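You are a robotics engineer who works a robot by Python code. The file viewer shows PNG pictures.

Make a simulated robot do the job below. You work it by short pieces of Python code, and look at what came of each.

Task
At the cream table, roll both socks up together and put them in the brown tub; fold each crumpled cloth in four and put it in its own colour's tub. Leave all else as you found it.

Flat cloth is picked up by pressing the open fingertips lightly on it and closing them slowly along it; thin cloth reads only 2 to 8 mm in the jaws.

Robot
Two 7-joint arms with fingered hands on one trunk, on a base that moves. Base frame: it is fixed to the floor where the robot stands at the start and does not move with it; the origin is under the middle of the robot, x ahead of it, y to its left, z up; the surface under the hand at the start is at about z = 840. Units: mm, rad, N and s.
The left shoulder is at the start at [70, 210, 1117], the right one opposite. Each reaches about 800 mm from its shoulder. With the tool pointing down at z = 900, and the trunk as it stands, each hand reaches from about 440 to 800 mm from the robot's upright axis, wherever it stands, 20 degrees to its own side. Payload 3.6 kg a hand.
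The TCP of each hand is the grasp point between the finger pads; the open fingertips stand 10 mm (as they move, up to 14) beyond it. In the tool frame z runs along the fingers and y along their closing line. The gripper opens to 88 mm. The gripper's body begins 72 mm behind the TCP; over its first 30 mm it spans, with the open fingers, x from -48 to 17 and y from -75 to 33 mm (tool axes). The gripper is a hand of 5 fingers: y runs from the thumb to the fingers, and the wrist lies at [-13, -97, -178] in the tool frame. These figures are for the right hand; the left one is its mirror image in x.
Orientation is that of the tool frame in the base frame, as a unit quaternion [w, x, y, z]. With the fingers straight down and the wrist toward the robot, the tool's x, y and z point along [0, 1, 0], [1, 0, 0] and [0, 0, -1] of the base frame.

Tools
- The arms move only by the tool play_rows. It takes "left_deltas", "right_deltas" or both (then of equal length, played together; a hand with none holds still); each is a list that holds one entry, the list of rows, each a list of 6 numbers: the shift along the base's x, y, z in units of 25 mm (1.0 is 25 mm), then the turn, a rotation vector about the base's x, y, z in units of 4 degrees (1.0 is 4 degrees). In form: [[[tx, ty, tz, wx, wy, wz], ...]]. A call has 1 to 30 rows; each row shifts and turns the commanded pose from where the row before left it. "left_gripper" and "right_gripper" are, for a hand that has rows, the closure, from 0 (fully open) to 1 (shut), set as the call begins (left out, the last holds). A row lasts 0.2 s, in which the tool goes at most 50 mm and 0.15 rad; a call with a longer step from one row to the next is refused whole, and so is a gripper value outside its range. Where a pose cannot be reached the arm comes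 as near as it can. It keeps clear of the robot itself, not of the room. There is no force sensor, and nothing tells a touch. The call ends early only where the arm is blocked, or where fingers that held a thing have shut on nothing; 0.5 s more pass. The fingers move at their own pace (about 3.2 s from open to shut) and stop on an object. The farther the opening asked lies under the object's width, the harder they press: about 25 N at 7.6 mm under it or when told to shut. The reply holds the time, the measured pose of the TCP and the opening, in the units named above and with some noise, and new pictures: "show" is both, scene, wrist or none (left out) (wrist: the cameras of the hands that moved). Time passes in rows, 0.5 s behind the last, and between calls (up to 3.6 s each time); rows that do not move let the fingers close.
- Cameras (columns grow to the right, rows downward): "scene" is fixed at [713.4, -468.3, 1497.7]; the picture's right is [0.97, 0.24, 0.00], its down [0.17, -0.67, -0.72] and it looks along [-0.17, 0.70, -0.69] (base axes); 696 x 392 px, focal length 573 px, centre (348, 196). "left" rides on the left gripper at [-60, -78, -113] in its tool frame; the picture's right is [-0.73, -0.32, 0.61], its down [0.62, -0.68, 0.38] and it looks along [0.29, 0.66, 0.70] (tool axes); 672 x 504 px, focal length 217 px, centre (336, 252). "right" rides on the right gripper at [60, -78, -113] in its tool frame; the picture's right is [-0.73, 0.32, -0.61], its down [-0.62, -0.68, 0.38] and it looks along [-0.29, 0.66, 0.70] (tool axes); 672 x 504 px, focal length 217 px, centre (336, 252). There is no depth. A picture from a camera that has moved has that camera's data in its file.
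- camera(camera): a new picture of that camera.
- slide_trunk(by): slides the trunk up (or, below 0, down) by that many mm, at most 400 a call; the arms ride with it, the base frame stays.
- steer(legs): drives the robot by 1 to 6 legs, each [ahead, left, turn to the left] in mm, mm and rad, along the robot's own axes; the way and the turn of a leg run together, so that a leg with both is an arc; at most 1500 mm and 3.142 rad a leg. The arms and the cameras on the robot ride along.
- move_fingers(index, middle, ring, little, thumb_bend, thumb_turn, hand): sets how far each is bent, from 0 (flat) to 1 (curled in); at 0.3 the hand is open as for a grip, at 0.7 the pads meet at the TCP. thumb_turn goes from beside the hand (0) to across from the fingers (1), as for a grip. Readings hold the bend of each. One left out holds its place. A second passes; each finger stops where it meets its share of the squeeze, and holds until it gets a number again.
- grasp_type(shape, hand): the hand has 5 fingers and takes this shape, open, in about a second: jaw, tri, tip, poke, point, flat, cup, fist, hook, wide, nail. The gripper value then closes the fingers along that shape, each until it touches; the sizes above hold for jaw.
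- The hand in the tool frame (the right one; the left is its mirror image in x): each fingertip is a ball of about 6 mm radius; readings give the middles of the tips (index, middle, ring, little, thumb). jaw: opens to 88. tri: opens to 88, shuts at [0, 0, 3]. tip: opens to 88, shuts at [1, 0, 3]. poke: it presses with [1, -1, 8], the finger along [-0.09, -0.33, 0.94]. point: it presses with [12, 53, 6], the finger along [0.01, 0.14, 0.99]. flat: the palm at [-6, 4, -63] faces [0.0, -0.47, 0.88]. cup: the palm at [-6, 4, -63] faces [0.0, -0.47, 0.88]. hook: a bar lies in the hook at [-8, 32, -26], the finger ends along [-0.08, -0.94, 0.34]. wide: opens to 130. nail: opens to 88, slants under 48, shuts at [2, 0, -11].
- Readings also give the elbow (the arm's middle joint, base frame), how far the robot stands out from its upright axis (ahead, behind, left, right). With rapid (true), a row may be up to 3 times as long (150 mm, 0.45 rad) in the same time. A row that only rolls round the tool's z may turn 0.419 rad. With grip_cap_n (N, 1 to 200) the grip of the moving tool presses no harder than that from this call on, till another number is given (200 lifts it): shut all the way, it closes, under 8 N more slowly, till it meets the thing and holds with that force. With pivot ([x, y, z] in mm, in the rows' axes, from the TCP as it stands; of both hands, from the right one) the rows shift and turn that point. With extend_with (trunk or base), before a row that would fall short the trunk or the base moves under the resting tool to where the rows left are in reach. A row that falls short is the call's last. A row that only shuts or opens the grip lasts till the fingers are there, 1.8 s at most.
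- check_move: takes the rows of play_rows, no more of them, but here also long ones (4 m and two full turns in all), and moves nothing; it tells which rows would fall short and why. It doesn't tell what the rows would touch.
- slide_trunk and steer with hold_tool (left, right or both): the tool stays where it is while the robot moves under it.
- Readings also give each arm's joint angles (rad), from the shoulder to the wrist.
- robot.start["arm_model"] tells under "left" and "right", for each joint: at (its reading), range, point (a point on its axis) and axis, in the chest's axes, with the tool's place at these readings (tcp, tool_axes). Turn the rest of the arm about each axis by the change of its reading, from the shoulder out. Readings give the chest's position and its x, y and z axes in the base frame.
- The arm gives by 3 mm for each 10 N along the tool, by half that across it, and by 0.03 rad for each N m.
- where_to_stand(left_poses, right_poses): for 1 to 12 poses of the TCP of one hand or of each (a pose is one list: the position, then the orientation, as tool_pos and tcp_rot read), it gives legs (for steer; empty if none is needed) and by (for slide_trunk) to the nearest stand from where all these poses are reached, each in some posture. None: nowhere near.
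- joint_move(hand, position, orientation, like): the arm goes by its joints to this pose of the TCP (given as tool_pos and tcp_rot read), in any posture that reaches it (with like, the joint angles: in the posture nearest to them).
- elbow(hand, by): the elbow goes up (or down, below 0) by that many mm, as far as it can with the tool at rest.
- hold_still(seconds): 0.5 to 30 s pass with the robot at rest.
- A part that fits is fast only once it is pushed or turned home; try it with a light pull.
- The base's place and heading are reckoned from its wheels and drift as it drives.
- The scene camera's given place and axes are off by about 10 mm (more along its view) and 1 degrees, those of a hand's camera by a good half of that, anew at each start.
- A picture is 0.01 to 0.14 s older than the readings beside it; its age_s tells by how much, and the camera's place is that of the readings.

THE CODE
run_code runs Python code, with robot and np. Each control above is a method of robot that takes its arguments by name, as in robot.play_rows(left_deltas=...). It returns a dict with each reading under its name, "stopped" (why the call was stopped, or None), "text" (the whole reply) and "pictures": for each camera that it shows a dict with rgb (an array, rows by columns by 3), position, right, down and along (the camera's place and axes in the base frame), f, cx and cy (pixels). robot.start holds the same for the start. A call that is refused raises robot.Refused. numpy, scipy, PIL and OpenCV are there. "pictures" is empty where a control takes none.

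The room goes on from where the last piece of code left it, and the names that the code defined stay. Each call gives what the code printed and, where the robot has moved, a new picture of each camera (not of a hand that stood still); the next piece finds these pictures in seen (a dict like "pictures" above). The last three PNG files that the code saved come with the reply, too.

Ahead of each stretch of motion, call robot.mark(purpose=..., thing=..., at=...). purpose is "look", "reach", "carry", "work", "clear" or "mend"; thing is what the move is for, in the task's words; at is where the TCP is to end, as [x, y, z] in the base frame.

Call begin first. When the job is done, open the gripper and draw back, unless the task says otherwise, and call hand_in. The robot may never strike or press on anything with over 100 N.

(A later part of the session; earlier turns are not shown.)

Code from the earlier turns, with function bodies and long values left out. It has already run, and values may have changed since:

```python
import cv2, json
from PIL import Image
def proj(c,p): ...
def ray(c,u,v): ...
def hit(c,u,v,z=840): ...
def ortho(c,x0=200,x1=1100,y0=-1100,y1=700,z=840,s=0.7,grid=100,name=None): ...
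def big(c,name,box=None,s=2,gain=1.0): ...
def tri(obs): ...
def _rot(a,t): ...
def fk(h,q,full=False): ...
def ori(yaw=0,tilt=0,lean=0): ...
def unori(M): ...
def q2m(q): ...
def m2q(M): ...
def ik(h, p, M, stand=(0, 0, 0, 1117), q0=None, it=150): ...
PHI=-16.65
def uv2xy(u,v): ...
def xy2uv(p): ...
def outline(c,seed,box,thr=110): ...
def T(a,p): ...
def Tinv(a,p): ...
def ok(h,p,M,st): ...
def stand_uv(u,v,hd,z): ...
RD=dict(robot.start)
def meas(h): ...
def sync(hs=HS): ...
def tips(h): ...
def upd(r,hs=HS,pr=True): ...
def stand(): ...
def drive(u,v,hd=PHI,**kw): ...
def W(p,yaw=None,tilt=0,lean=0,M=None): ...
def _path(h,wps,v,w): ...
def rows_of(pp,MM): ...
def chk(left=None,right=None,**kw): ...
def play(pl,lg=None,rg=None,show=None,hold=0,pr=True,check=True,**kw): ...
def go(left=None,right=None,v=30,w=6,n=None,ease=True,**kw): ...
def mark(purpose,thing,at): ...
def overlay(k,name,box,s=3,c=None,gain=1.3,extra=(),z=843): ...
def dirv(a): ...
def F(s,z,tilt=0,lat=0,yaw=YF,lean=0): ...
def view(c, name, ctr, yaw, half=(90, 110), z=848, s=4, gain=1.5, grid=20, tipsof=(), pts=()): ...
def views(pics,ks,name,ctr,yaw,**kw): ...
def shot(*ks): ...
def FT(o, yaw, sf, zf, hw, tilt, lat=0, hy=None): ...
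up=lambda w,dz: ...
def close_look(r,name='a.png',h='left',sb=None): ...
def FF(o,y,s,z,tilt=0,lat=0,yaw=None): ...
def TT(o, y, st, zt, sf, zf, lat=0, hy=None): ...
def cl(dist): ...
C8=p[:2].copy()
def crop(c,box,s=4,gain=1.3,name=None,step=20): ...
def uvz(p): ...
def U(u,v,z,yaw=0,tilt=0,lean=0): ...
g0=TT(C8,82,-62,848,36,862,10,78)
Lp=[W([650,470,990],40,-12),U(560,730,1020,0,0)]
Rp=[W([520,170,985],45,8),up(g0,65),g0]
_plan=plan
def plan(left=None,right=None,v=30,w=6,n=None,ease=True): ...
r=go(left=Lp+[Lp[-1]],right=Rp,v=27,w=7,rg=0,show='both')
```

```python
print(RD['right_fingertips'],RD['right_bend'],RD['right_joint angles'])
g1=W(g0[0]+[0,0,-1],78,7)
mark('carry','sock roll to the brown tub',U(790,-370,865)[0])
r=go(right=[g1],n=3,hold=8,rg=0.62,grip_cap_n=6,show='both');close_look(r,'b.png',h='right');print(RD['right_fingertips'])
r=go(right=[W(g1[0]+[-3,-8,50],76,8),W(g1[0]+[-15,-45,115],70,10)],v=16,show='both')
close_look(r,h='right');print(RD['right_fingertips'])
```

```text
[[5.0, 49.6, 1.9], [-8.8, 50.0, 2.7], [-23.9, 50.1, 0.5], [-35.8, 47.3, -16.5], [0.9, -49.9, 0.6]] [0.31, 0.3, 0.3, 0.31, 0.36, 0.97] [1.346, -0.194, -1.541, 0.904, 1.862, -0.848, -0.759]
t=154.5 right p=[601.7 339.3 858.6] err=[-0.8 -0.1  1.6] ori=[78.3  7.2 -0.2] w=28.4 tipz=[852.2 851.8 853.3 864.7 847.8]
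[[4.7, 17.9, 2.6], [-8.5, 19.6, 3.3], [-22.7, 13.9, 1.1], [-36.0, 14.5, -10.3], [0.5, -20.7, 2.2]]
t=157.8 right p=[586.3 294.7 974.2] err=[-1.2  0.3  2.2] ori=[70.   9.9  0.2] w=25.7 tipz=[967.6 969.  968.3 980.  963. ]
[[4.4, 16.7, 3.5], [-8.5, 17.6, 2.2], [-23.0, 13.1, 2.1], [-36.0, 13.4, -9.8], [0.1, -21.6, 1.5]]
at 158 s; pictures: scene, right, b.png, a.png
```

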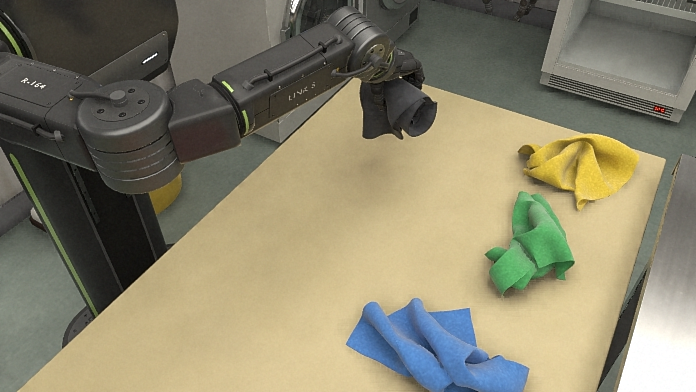

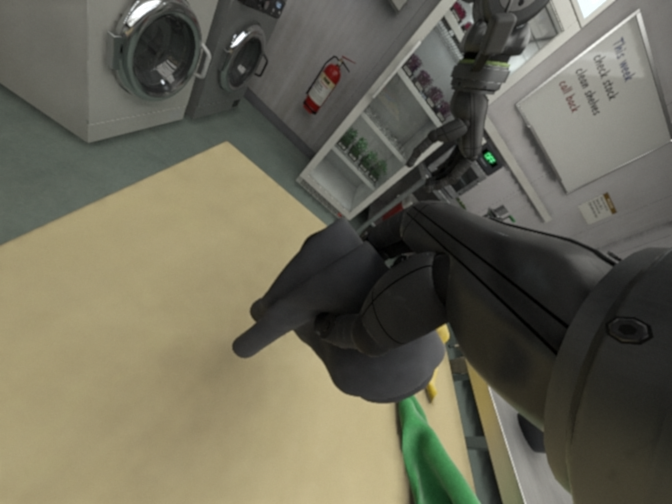

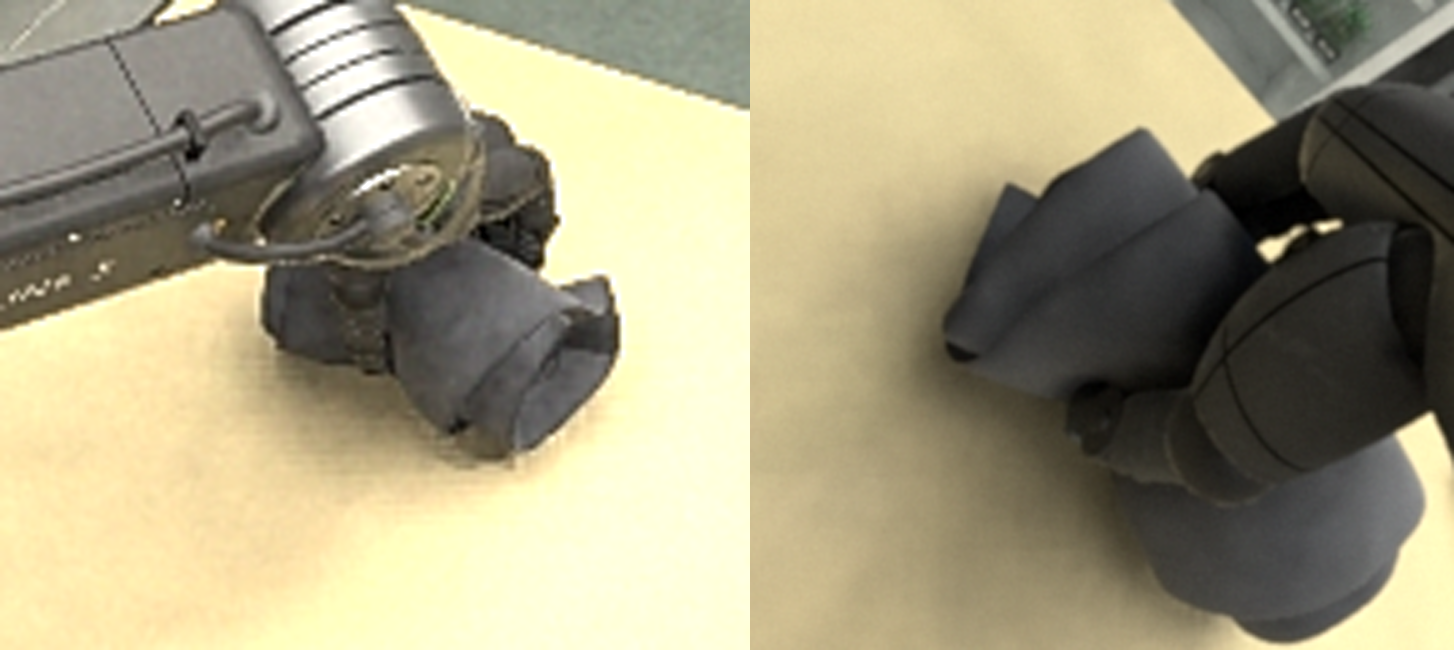

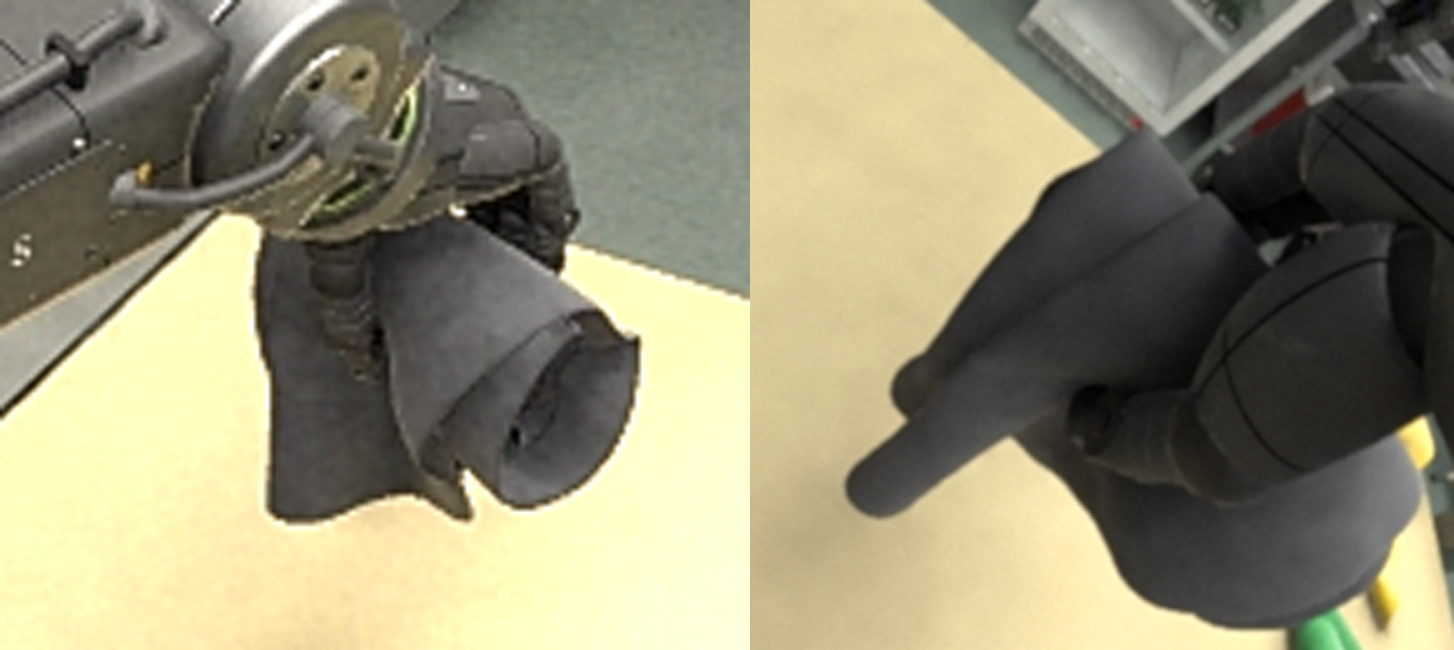

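```python
r=go(right=[U(520,230,1020,40,8),U(600,-40,1035,-35,8)],v=32,w=6,show='both')
P5=r['pictures']
im=view(P5['right'],'a.png',uv2xy(600,-300),PHI,half=(400,400),z=884,s=1.2,gain=1.2,grid=100)
```

```text
t=167.0 right p=[ 562.3 -210.3 1036.5] err=[-1.1 -0.1  1.5] ori=[-51.3   8.2  -0.2] w=25.6 tipz=[1029.4 1030.9 1030.4 1042.2 1025.9]
at 167 s; pictures: scene, right, a.png
```

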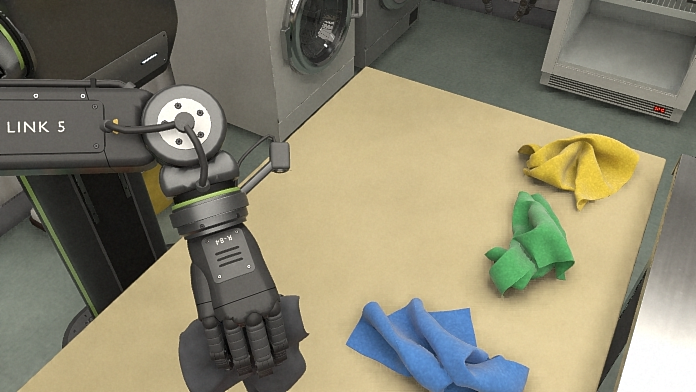

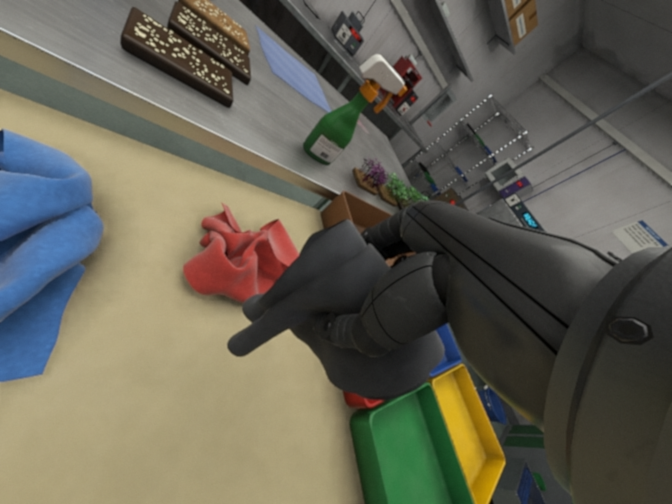

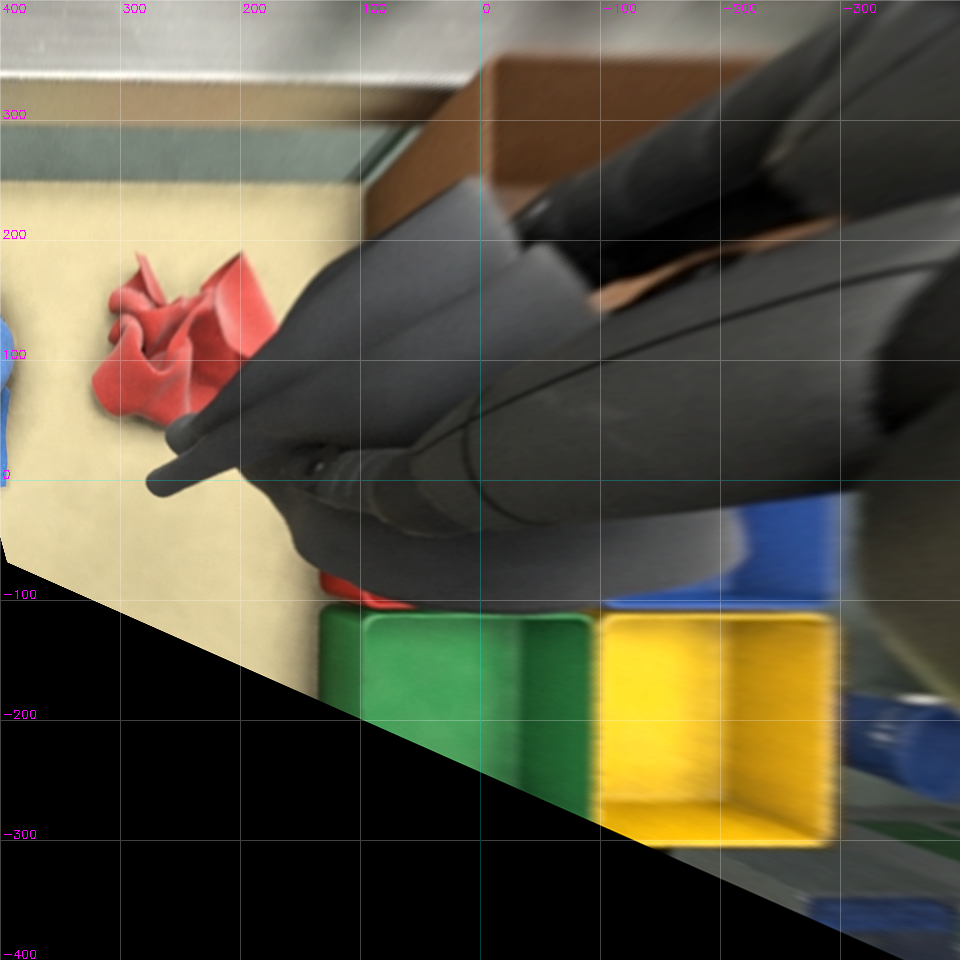

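```python
c=P5['right']
crop(c,(290,170,420,260),s=7,name='a.png',step=10)
print('bottom FL',uvz(hit(c,320,210,839)))
for z in (910,920,930,940): print(uvz(hit(c,344,192,z)))
print('floor things',uvz(hit(c,490,405,0)),uvz(hit(c,520,495,0)),uvz(hit(c,505,440,0)))
for st in [stand_uv(40,0,PHI,1117),stand_uv(40,-60,PHI,1117),stand_uv(40,60,PHI,1117)]:
    print(np.round(st),[[ok('right',*U(u,-385,z,-15,t),st) for t in (0,8,16)] for u,z in ((820,1000),(820,920),(785,865))])
```

```text
bottom FL [ 899. -253.  839.]
[ 908. -274.  910.]
[ 893. -259.  920.]
[ 877. -244.  930.]
[ 862. -229.  940.]
floor things [ -225. -3105.     0.] [ -855. -2848.     0.] [ -531. -3079.     0.]
[  38.  -11.  -17. 1117.] [['--50/4', '--19/4', '0.55/4'], ['--52/4', '--21/4', '0.52/4'], ['--5/4', '0.64/4', '0.78/6']]
[  21.  -69.  -17. 1117.] [['--32/4', '0.29/4', '0.57/6'], ['--32/4', '0.32/4', '0.68/6'], ['0.51/4', '0.62/6', '0.67/6']]
[  56.   46.  -17. 1117.] [['--76/4', '--47/4', '--12/4'], ['--80/4', '--53/4', '--21/4'], ['--39/4', '0.16/4', '0.63/4']]
at 167 s; pictures: a.png
```

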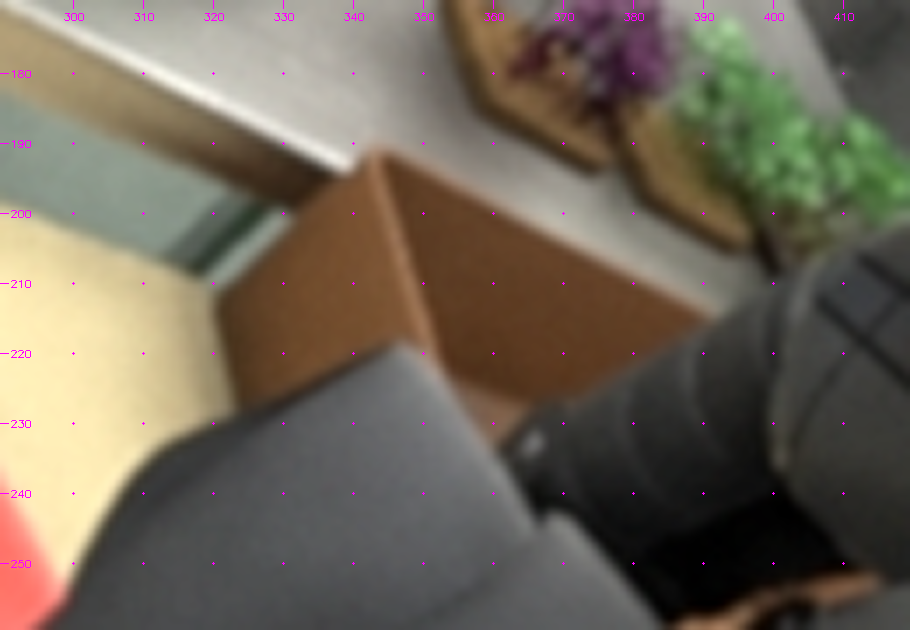

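```python
st=stand_uv(42,-90,PHI,1117);print([ok('right',*U(u,-385,z,-5,t),st) for u,z,t in ((838,1010,14),(838,915,12),(797,863,4))])
r=drive(42,-90)
chk(right=[U(760,-385,1030,-15,12),U(836,-385,1010,-5,14),U(836,-385,915,-5,12),U(797,-385,863,-5,4)])
r=go(right=[U(760,-385,1030,-15,12),U(830,-385,1010,-5,14)],v=28,show='both')
def drawbox(im,c,u0,u1,v0,v1,z,col=(0,255,255)):
    pts=[[*uv2xy(u,v),z] for u,v in ((u0,v0),(u0,v1),(u1,v1),(u1,v0),(u0,v0))]
    for a_,b_ in zip(pts[:-1],pts[1:]):
        q,d=proj(c,np.linspace(a_,b_,30))
        for x,dd in zip(q,d):
            if dd>0 and abs(x).max()<3000: cv2.circle(im,(int(x[0]*2),int(x[1]*2)),2,col,-1)
TUB=dict(brown=(697,895,-545,-252,920),red=(493,685,-395,-205,884),blue=(493,683,-593,-403,884),green=(295,486,-398,-207,884),yellow=(295,487,-595,-403,884))
def tubpic(c,name):
    im=cv2.resize(c['rgb'],None,fx=2,fy=2,interpolation=cv2.INTER_CUBIC)
    for k,b in TUB.items(): drawbox(im,c,*b)
    Image.fromarray(im).save(name)
tubpic(r['pictures']['right'],'a.png')
```

```text
['0.41/4', '0.16/4', '0.58/4']
stand [  18.3  -95.9  -16.9 1117.2] [ 45.  -86.6]
14 rows: every row is in reach
right fingertips at the last pose, as now bent (base frame): [[671.0, -599.0, 861.0], [667.0, -612.0, 862.0], [657.0, -623.0, 863.0], [652.0, -635.0, 875.0], [634.0, -589.0, 860.0]]
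t=174.6 right p=[ 685.4 -606.4 1010.2] err=[0.5 0.3 0.2] ori=[-21.7  14.2   0.1] w=26.8 tipz=[1006.2 1006.4 1005.4 1016.9  997.4]
at 175 s; pictures: scene, right, left, a.png
```

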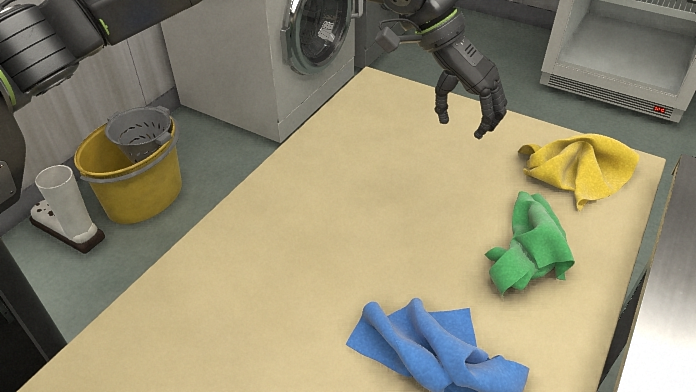

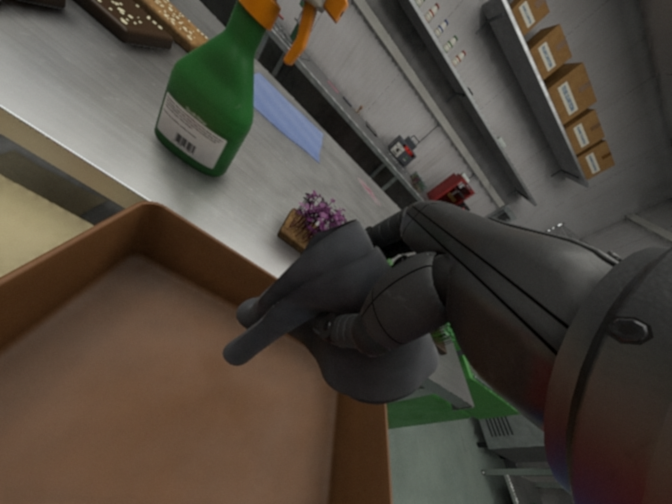

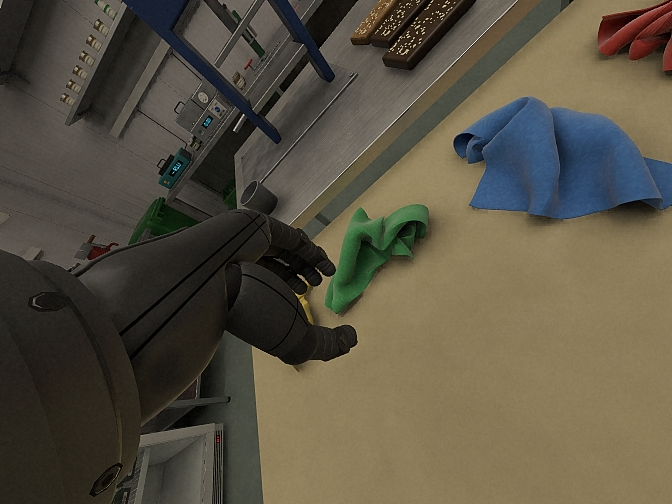

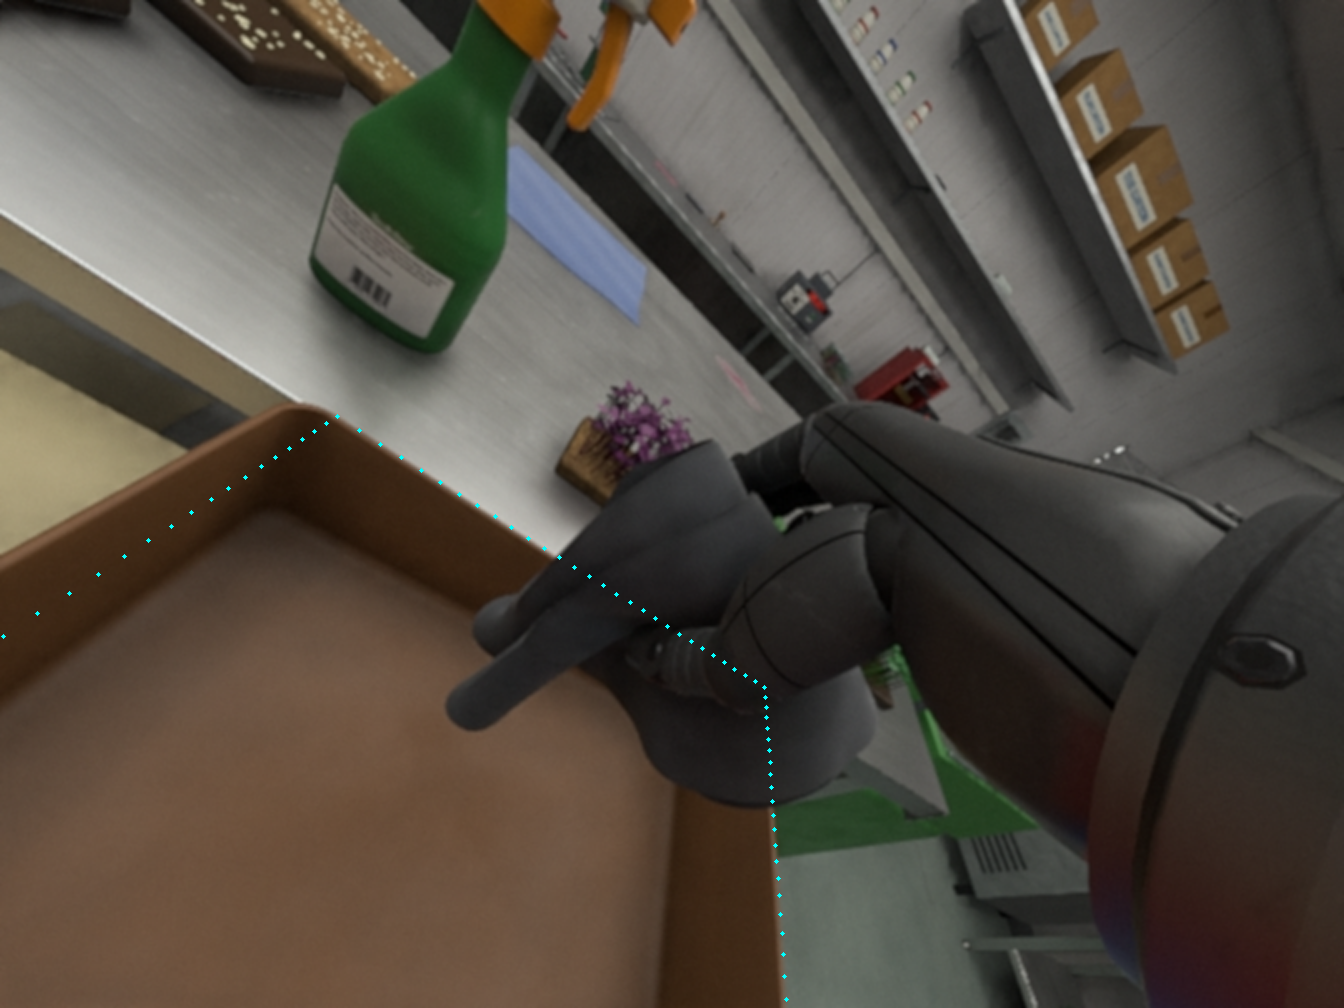

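```python
r=go(right=[U(834,-385,918,-5,12),U(820,-385,893,-5,9),U(799,-385,872,-5,5),U(795,-385,863,-5,4)],v=15,show='wrist')
big(r['pictures']['right'],'a.png',box=(150,150,500,480),s=3,gain=1.6)
```

```text
t=177.6 right p=[ 651.1 -595.5  864. ] err=[-0.3  1.1  1. ] ori=[-21.6   4.1  -0. ] w=26.8 tipz=[857.1 857.1 856.9 868.8 854.9]
at 178 s; pictures: scene, right, a.png
```

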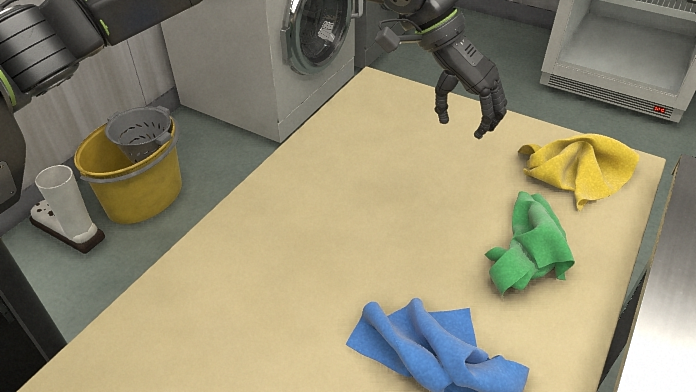

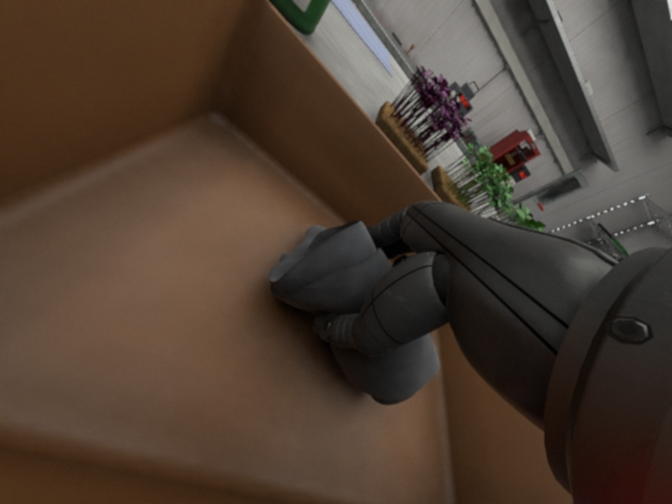

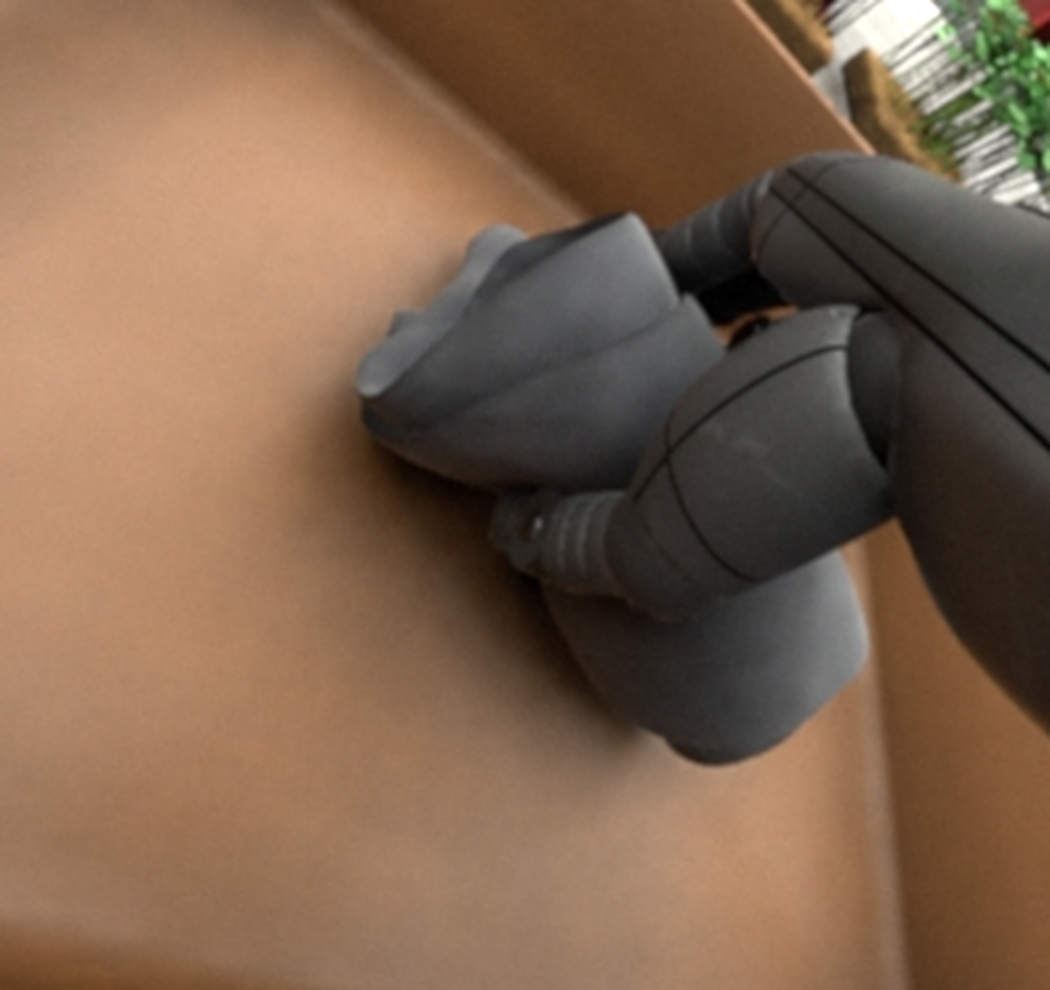

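```python
mark('clear','sock roll',U(770,-385,1000)[0])
r=go(right=[U(807,-385,862,-5,4)],n=9,ease=False,rg=0.12)
r=go(right=[U(805,-385,935,-5,8),U(770,-385,1005,-10,8)],v=22,show='wrist')
big(r['pictures']['right'],'a.png',box=(150,150,500,480),s=3,gain=1.6)
P6=r['pictures']
```

```text
t=180.0 right p=[ 663.4 -599.9  862.3] err=[0.5 0.2 0.3] ori=[-21.6   4.    0. ] w=75.6 tipz=[856.3 856.1 859.6 872.7 851.2]
t=182.4 right p=[ 626.8 -588.2 1005.6] err=[-0.6  1.3  0.6] ori=[-26.9   8.3   0.2] w=75.6 tipz=[1003.  1002.7 1006.2 1019.   991.2]
at 182 s; pictures: scene, right, a.png
```

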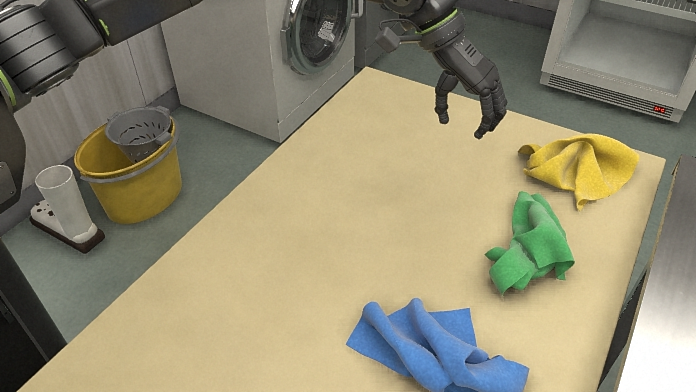

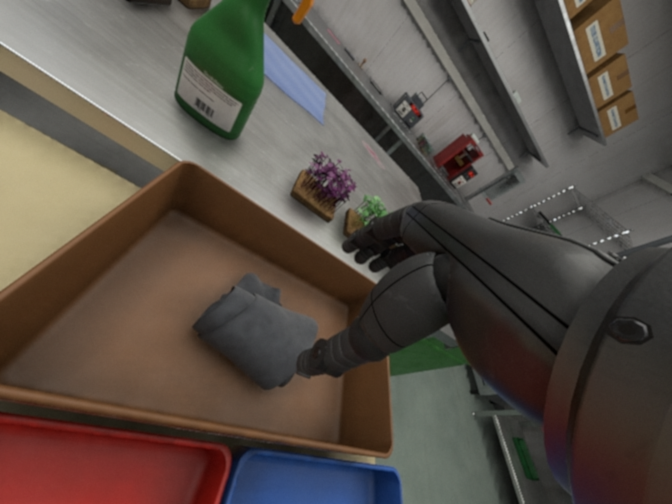

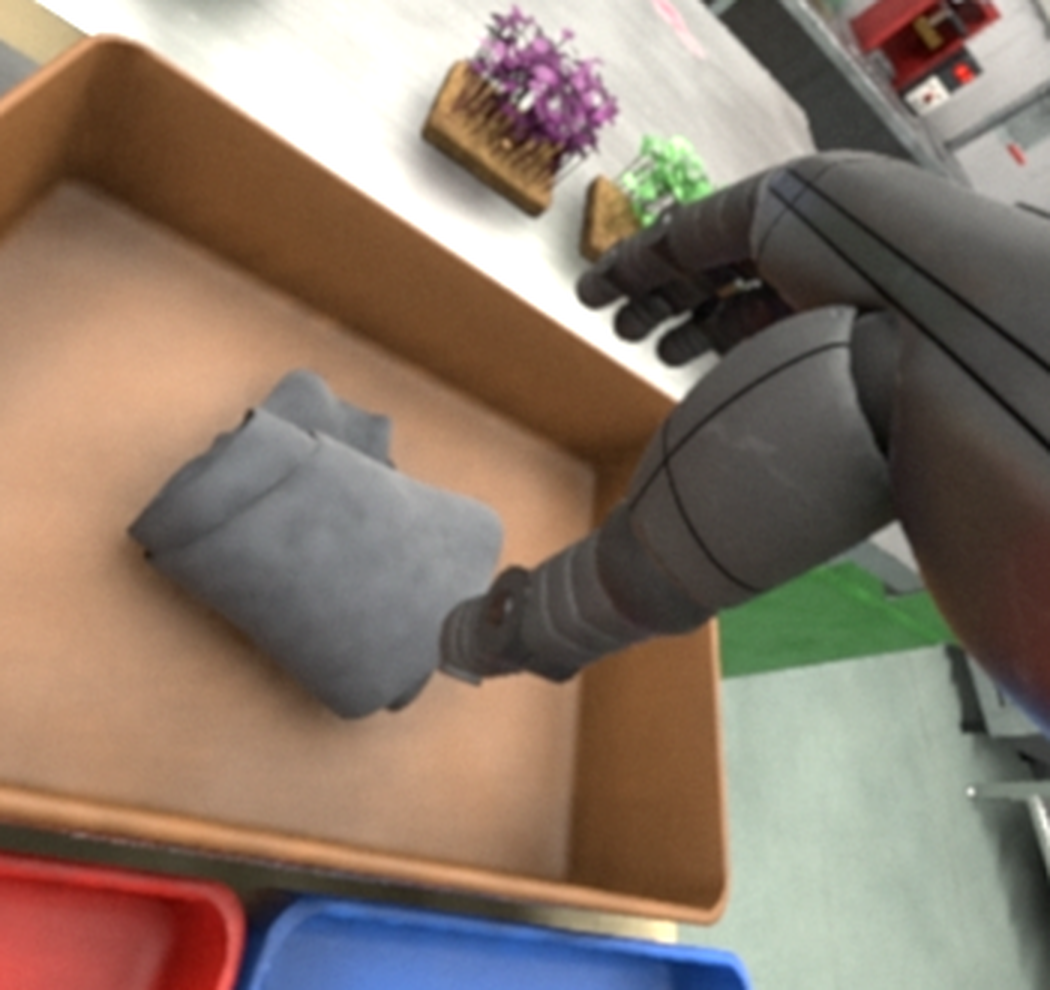

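```python
c=shot('right')['right']
ims=[view(c,None,uv2xy(800,-385),PHI,half=(90,110),z=z,s=3,gain=1.6) for z in (848,862,885)]
Image.fromarray(np.hstack(ims)).save('a.png');print(uvz(np.array(c['position'])))
crop(c,(180,255,335,400),s=7,gain=1.7,name='b.png',step=10)
```

```text
[ 688. -309. 1106.]
at 183 s; pictures: a.png, b.png
```

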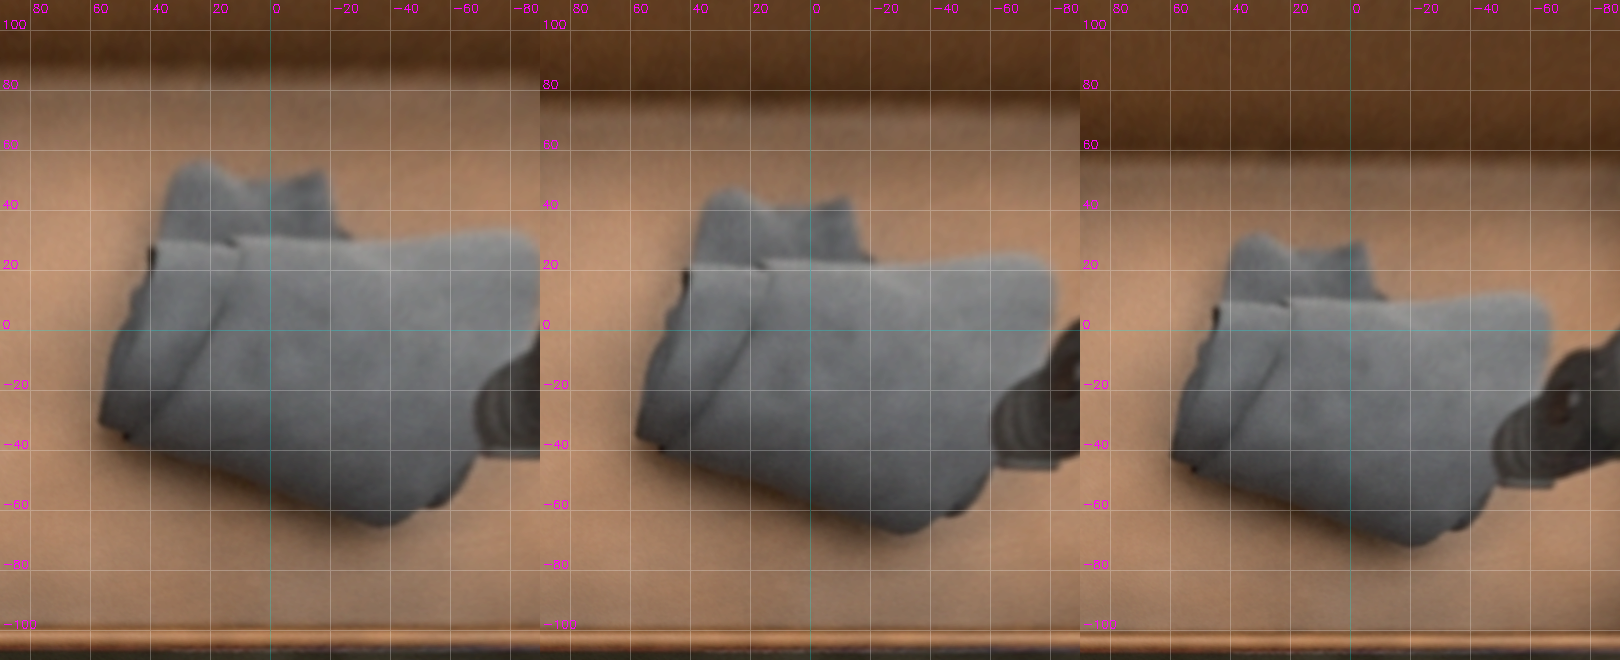

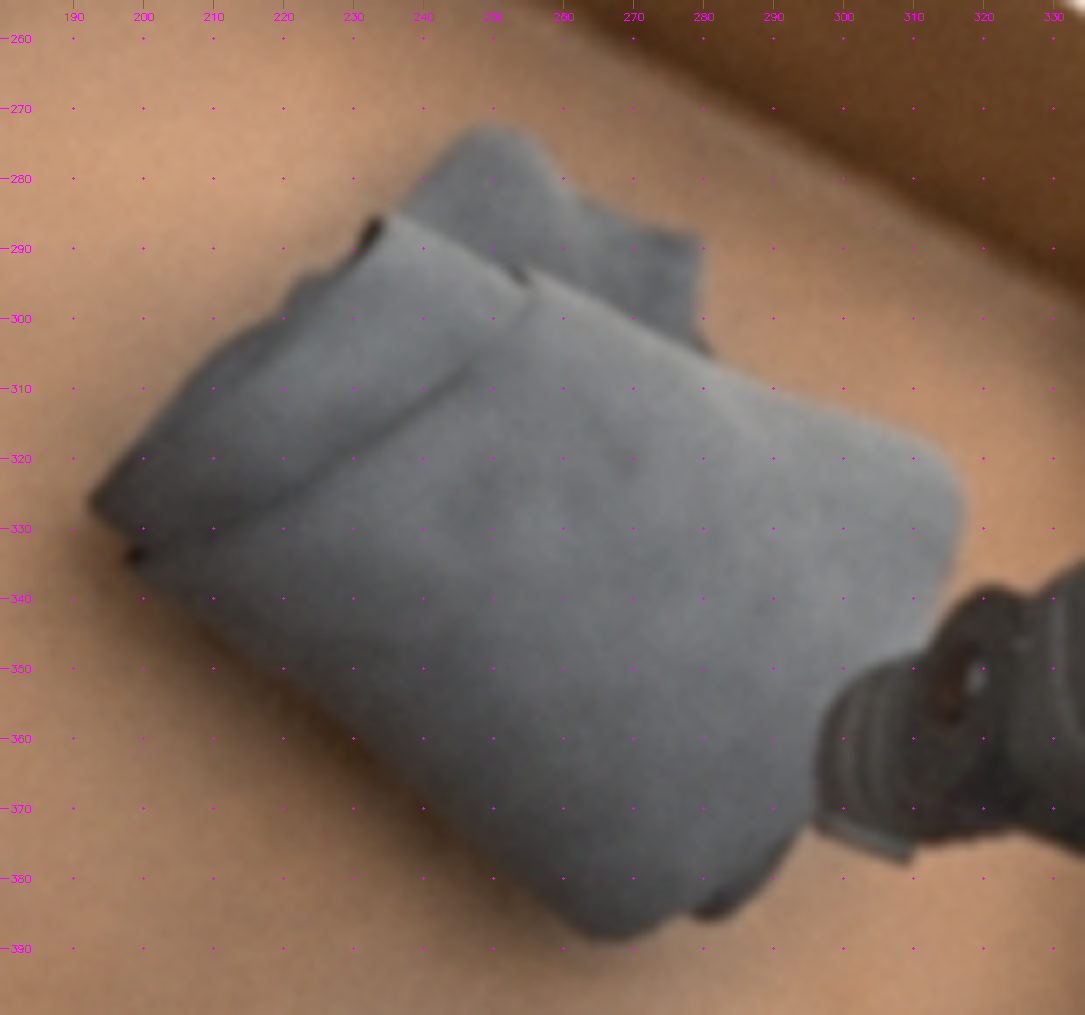

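```python
sw=[U(762,-383,877,-5,2),U(800,-386,883,-5,7),U(846,-389,876,-5,15)]
chk(right=[U(762,-383,930,-5,2)]+sw+[U(835,-388,950,-5,15)],v=20)
mark('work','roll both socks',sw[-1][0])
r=go(right=[U(762,-383,925,-5,2),sw[0]],n=13,rg=0.92,show='wrist');crop(r['pictures']['right'],(200,190,470,440),s=3,gain=1.6,name='a.png')
r=go(right=sw[1:],v=9,show='wrist');crop(r['pictures']['right'],(200,190,470,440),s=3,gain=1.6,name='b.png')
```

```text
16 rows: right hand would fall short: row 11 (row 11: the arm is stretched; short by 6.0 mm and 0.017 rad; another posture of the arm reaches the last pose; with extend_with the robot looks for a place from which the rows are in reach)
right fingertips at the last pose, as now bent (base frame): [[732.0, -622.0, 960.0], [726.0, -635.0, 959.0], [721.0, -648.0, 963.0], [712.0, -659.0, 976.0], [649.0, -595.0, 937.0]]
t=186.5 right p=[ 620.4 -584.6  877.9] err=[0.1 0.7 0.9] ori=[-21.9   2.2  -0.1] w=6.8 tipz=[869.8 868.2 872.4 882.3 868.4]
Traceback (most recent call last):
  File "code55", line 6, in <module>
    r=go(right=sw[1:],v=9,show='wrist');crop(r['pictures']['right'],(200,190,470,440),s=3,gain=1.6,name='b.png')
  File "code7", line 80, in go
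    return play(plan(left,right,v,w,n,ease),**kw)
  File "code7", line 69, in play
    if not c['text'].startswith('every row is in reach'): raise RuntimeError(c['text'])
                                                          ^^^^^^^^^^^^^^^^^^^^^^^^^^^^^
RuntimeError: right hand would fall short: row 10 (row 10: the arm is stretched; short by 7.0 mm and 0.017 rad; the last pose is in reach with the trunk moved by -50.0 mm; with extend_with the robot looks for a place from which the rows are in reach)
right fingertips at the last pose, as now bent (base frame): [[710.0, -614.0, 876.0], [705.0, -627.0, 876.0], [700.0, -640.0, 879.0], [693.0, -651.0, 889.0], [691.0, -611.0, 871.0]]
at 187 s; pictures: scene, right, a.png
```

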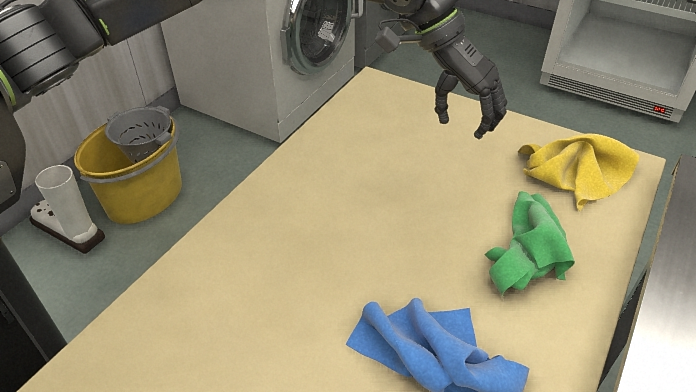

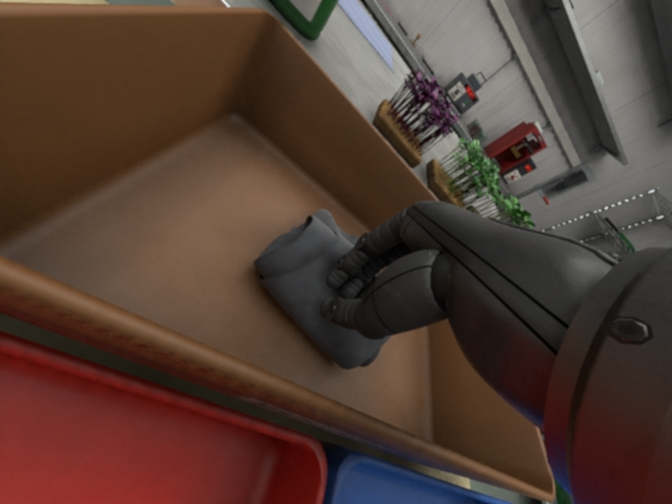

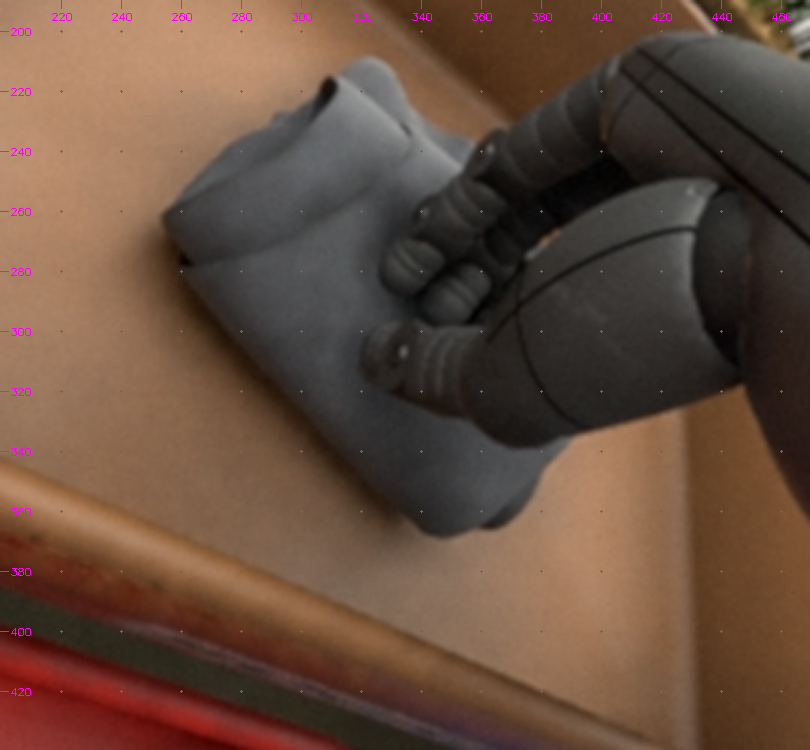

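```python
r=go(right=[U(800,-386,882,-5,10),U(842,-389,876,-5,22)],v=9,show='wrist');crop(r['pictures']['right'],(200,170,470,420),s=3,gain=1.6,name='b.png')
mark('clear','sock roll',U(770,-385,1005)[0])
r=go(right=[U(838,-388,930,-5,21),U(775,-385,1005,-10,8)],v=22,show='wrist')
c=r['pictures']['right']
ims=[view(c,None,uv2xy(800,-385),PHI,half=(90,110),z=z,s=3,gain=1.6) for z in (848,862,885)]
Image.fromarray(np.hstack(ims)).save('a.png')
```

```text
t=189.2 right p=[ 696.1 -613.8  876.9] err=[0.9 0.1 0.9] ori=[-21.7  22.3  -0.1] w=6.7 tipz=[870.9 870.5 874.7 884.3 864.2]
t=191.6 right p=[ 632.  -590.2 1005.3] err=[-0.2  0.7  0.3] ori=[-26.7   8.1   0. ] w=6.8 tipz=[ 997.5  997.5 1000.7 1010.6  994.8]
at 192 s; pictures: scene, right, b.png, a.png
```

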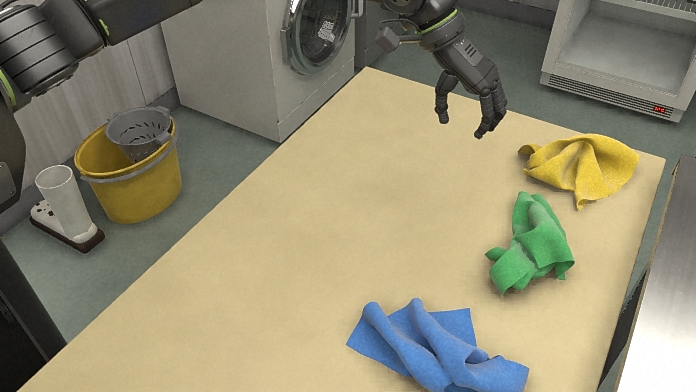

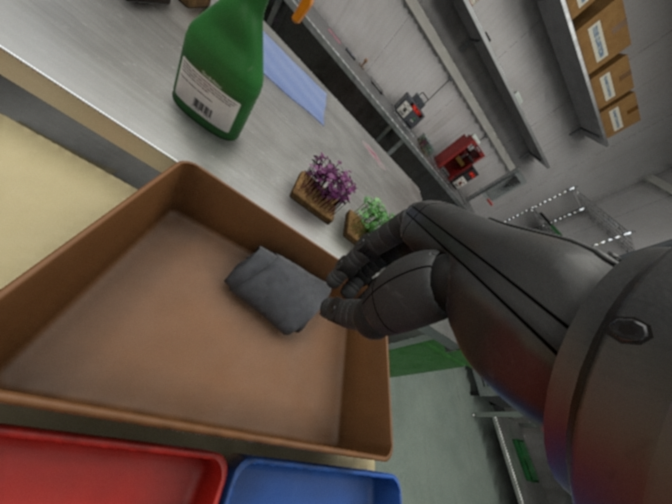

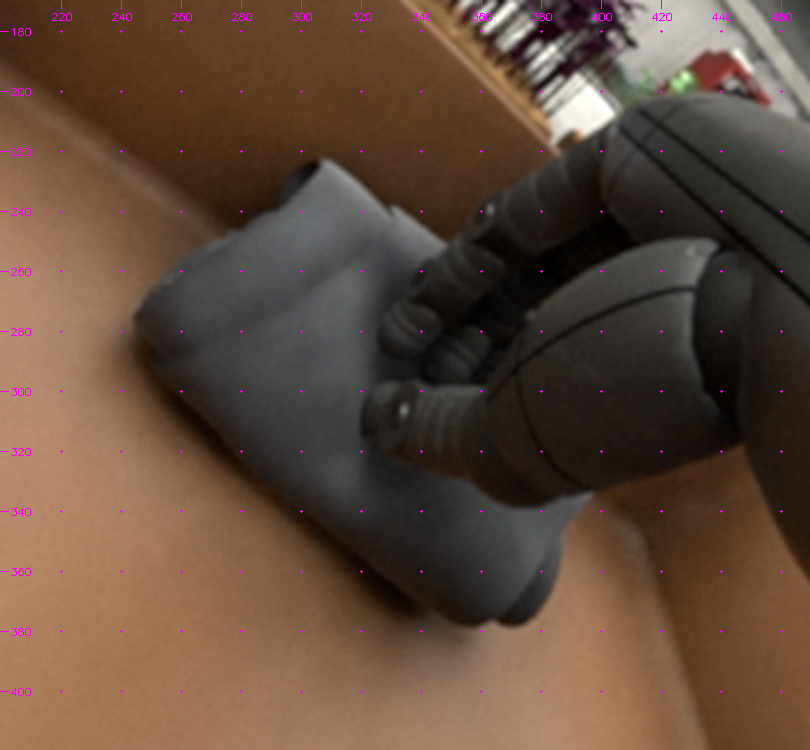

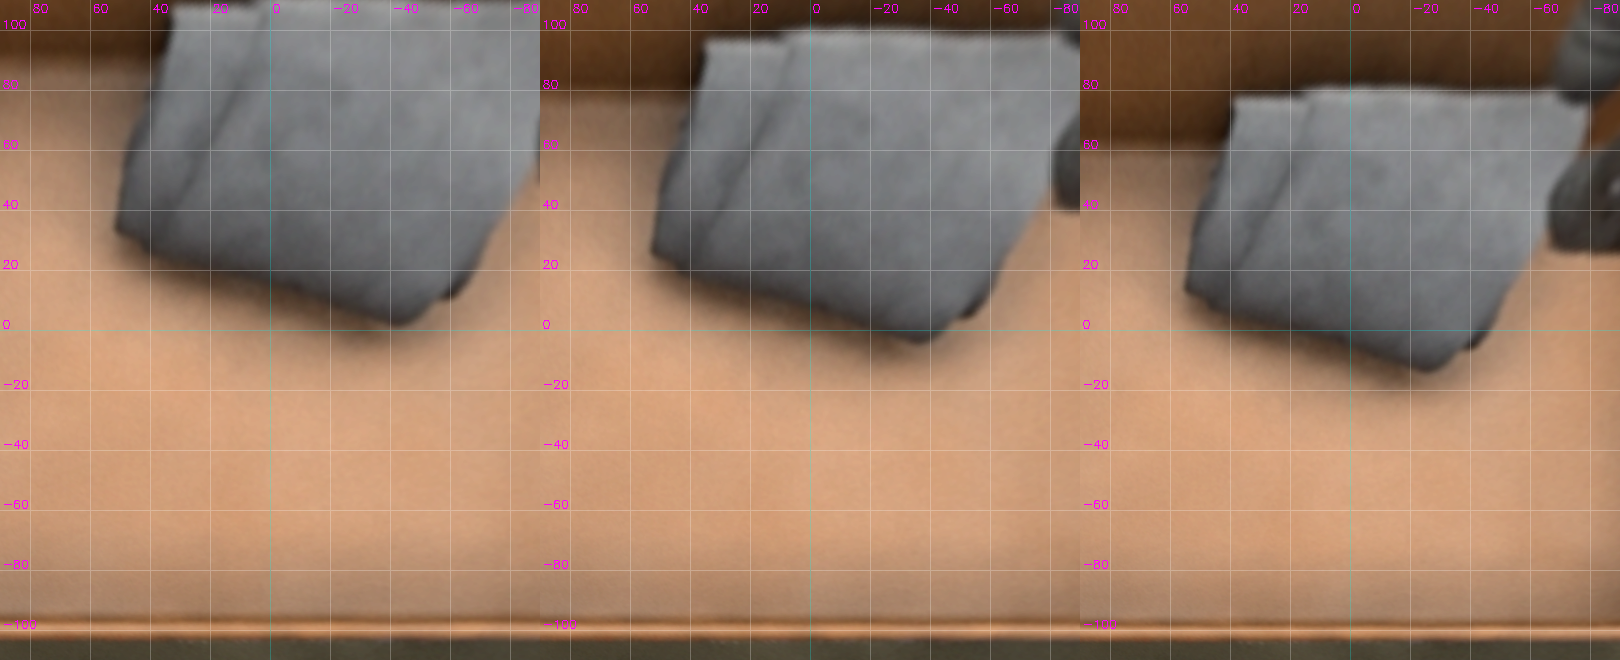

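```python
mark('reach','blue cloth',[614,-73,850])
r=drive(45,190)
pc=shot('left','right','scene');P7=pc
views(pc,['scene'],'a.png',uv2xy(720,160),PHI,half=(160,160),s=3,z=842,gain=1.1)
big(pc['scene'],'b.png',box=(330,280,550,392),s=6,gain=1.1)
```

```text
stand [  87.7  155.3  -16.5 1116.8] [ 39.5 173.9]
at 194 s; pictures: scene, right, left, a.png, b.png
```

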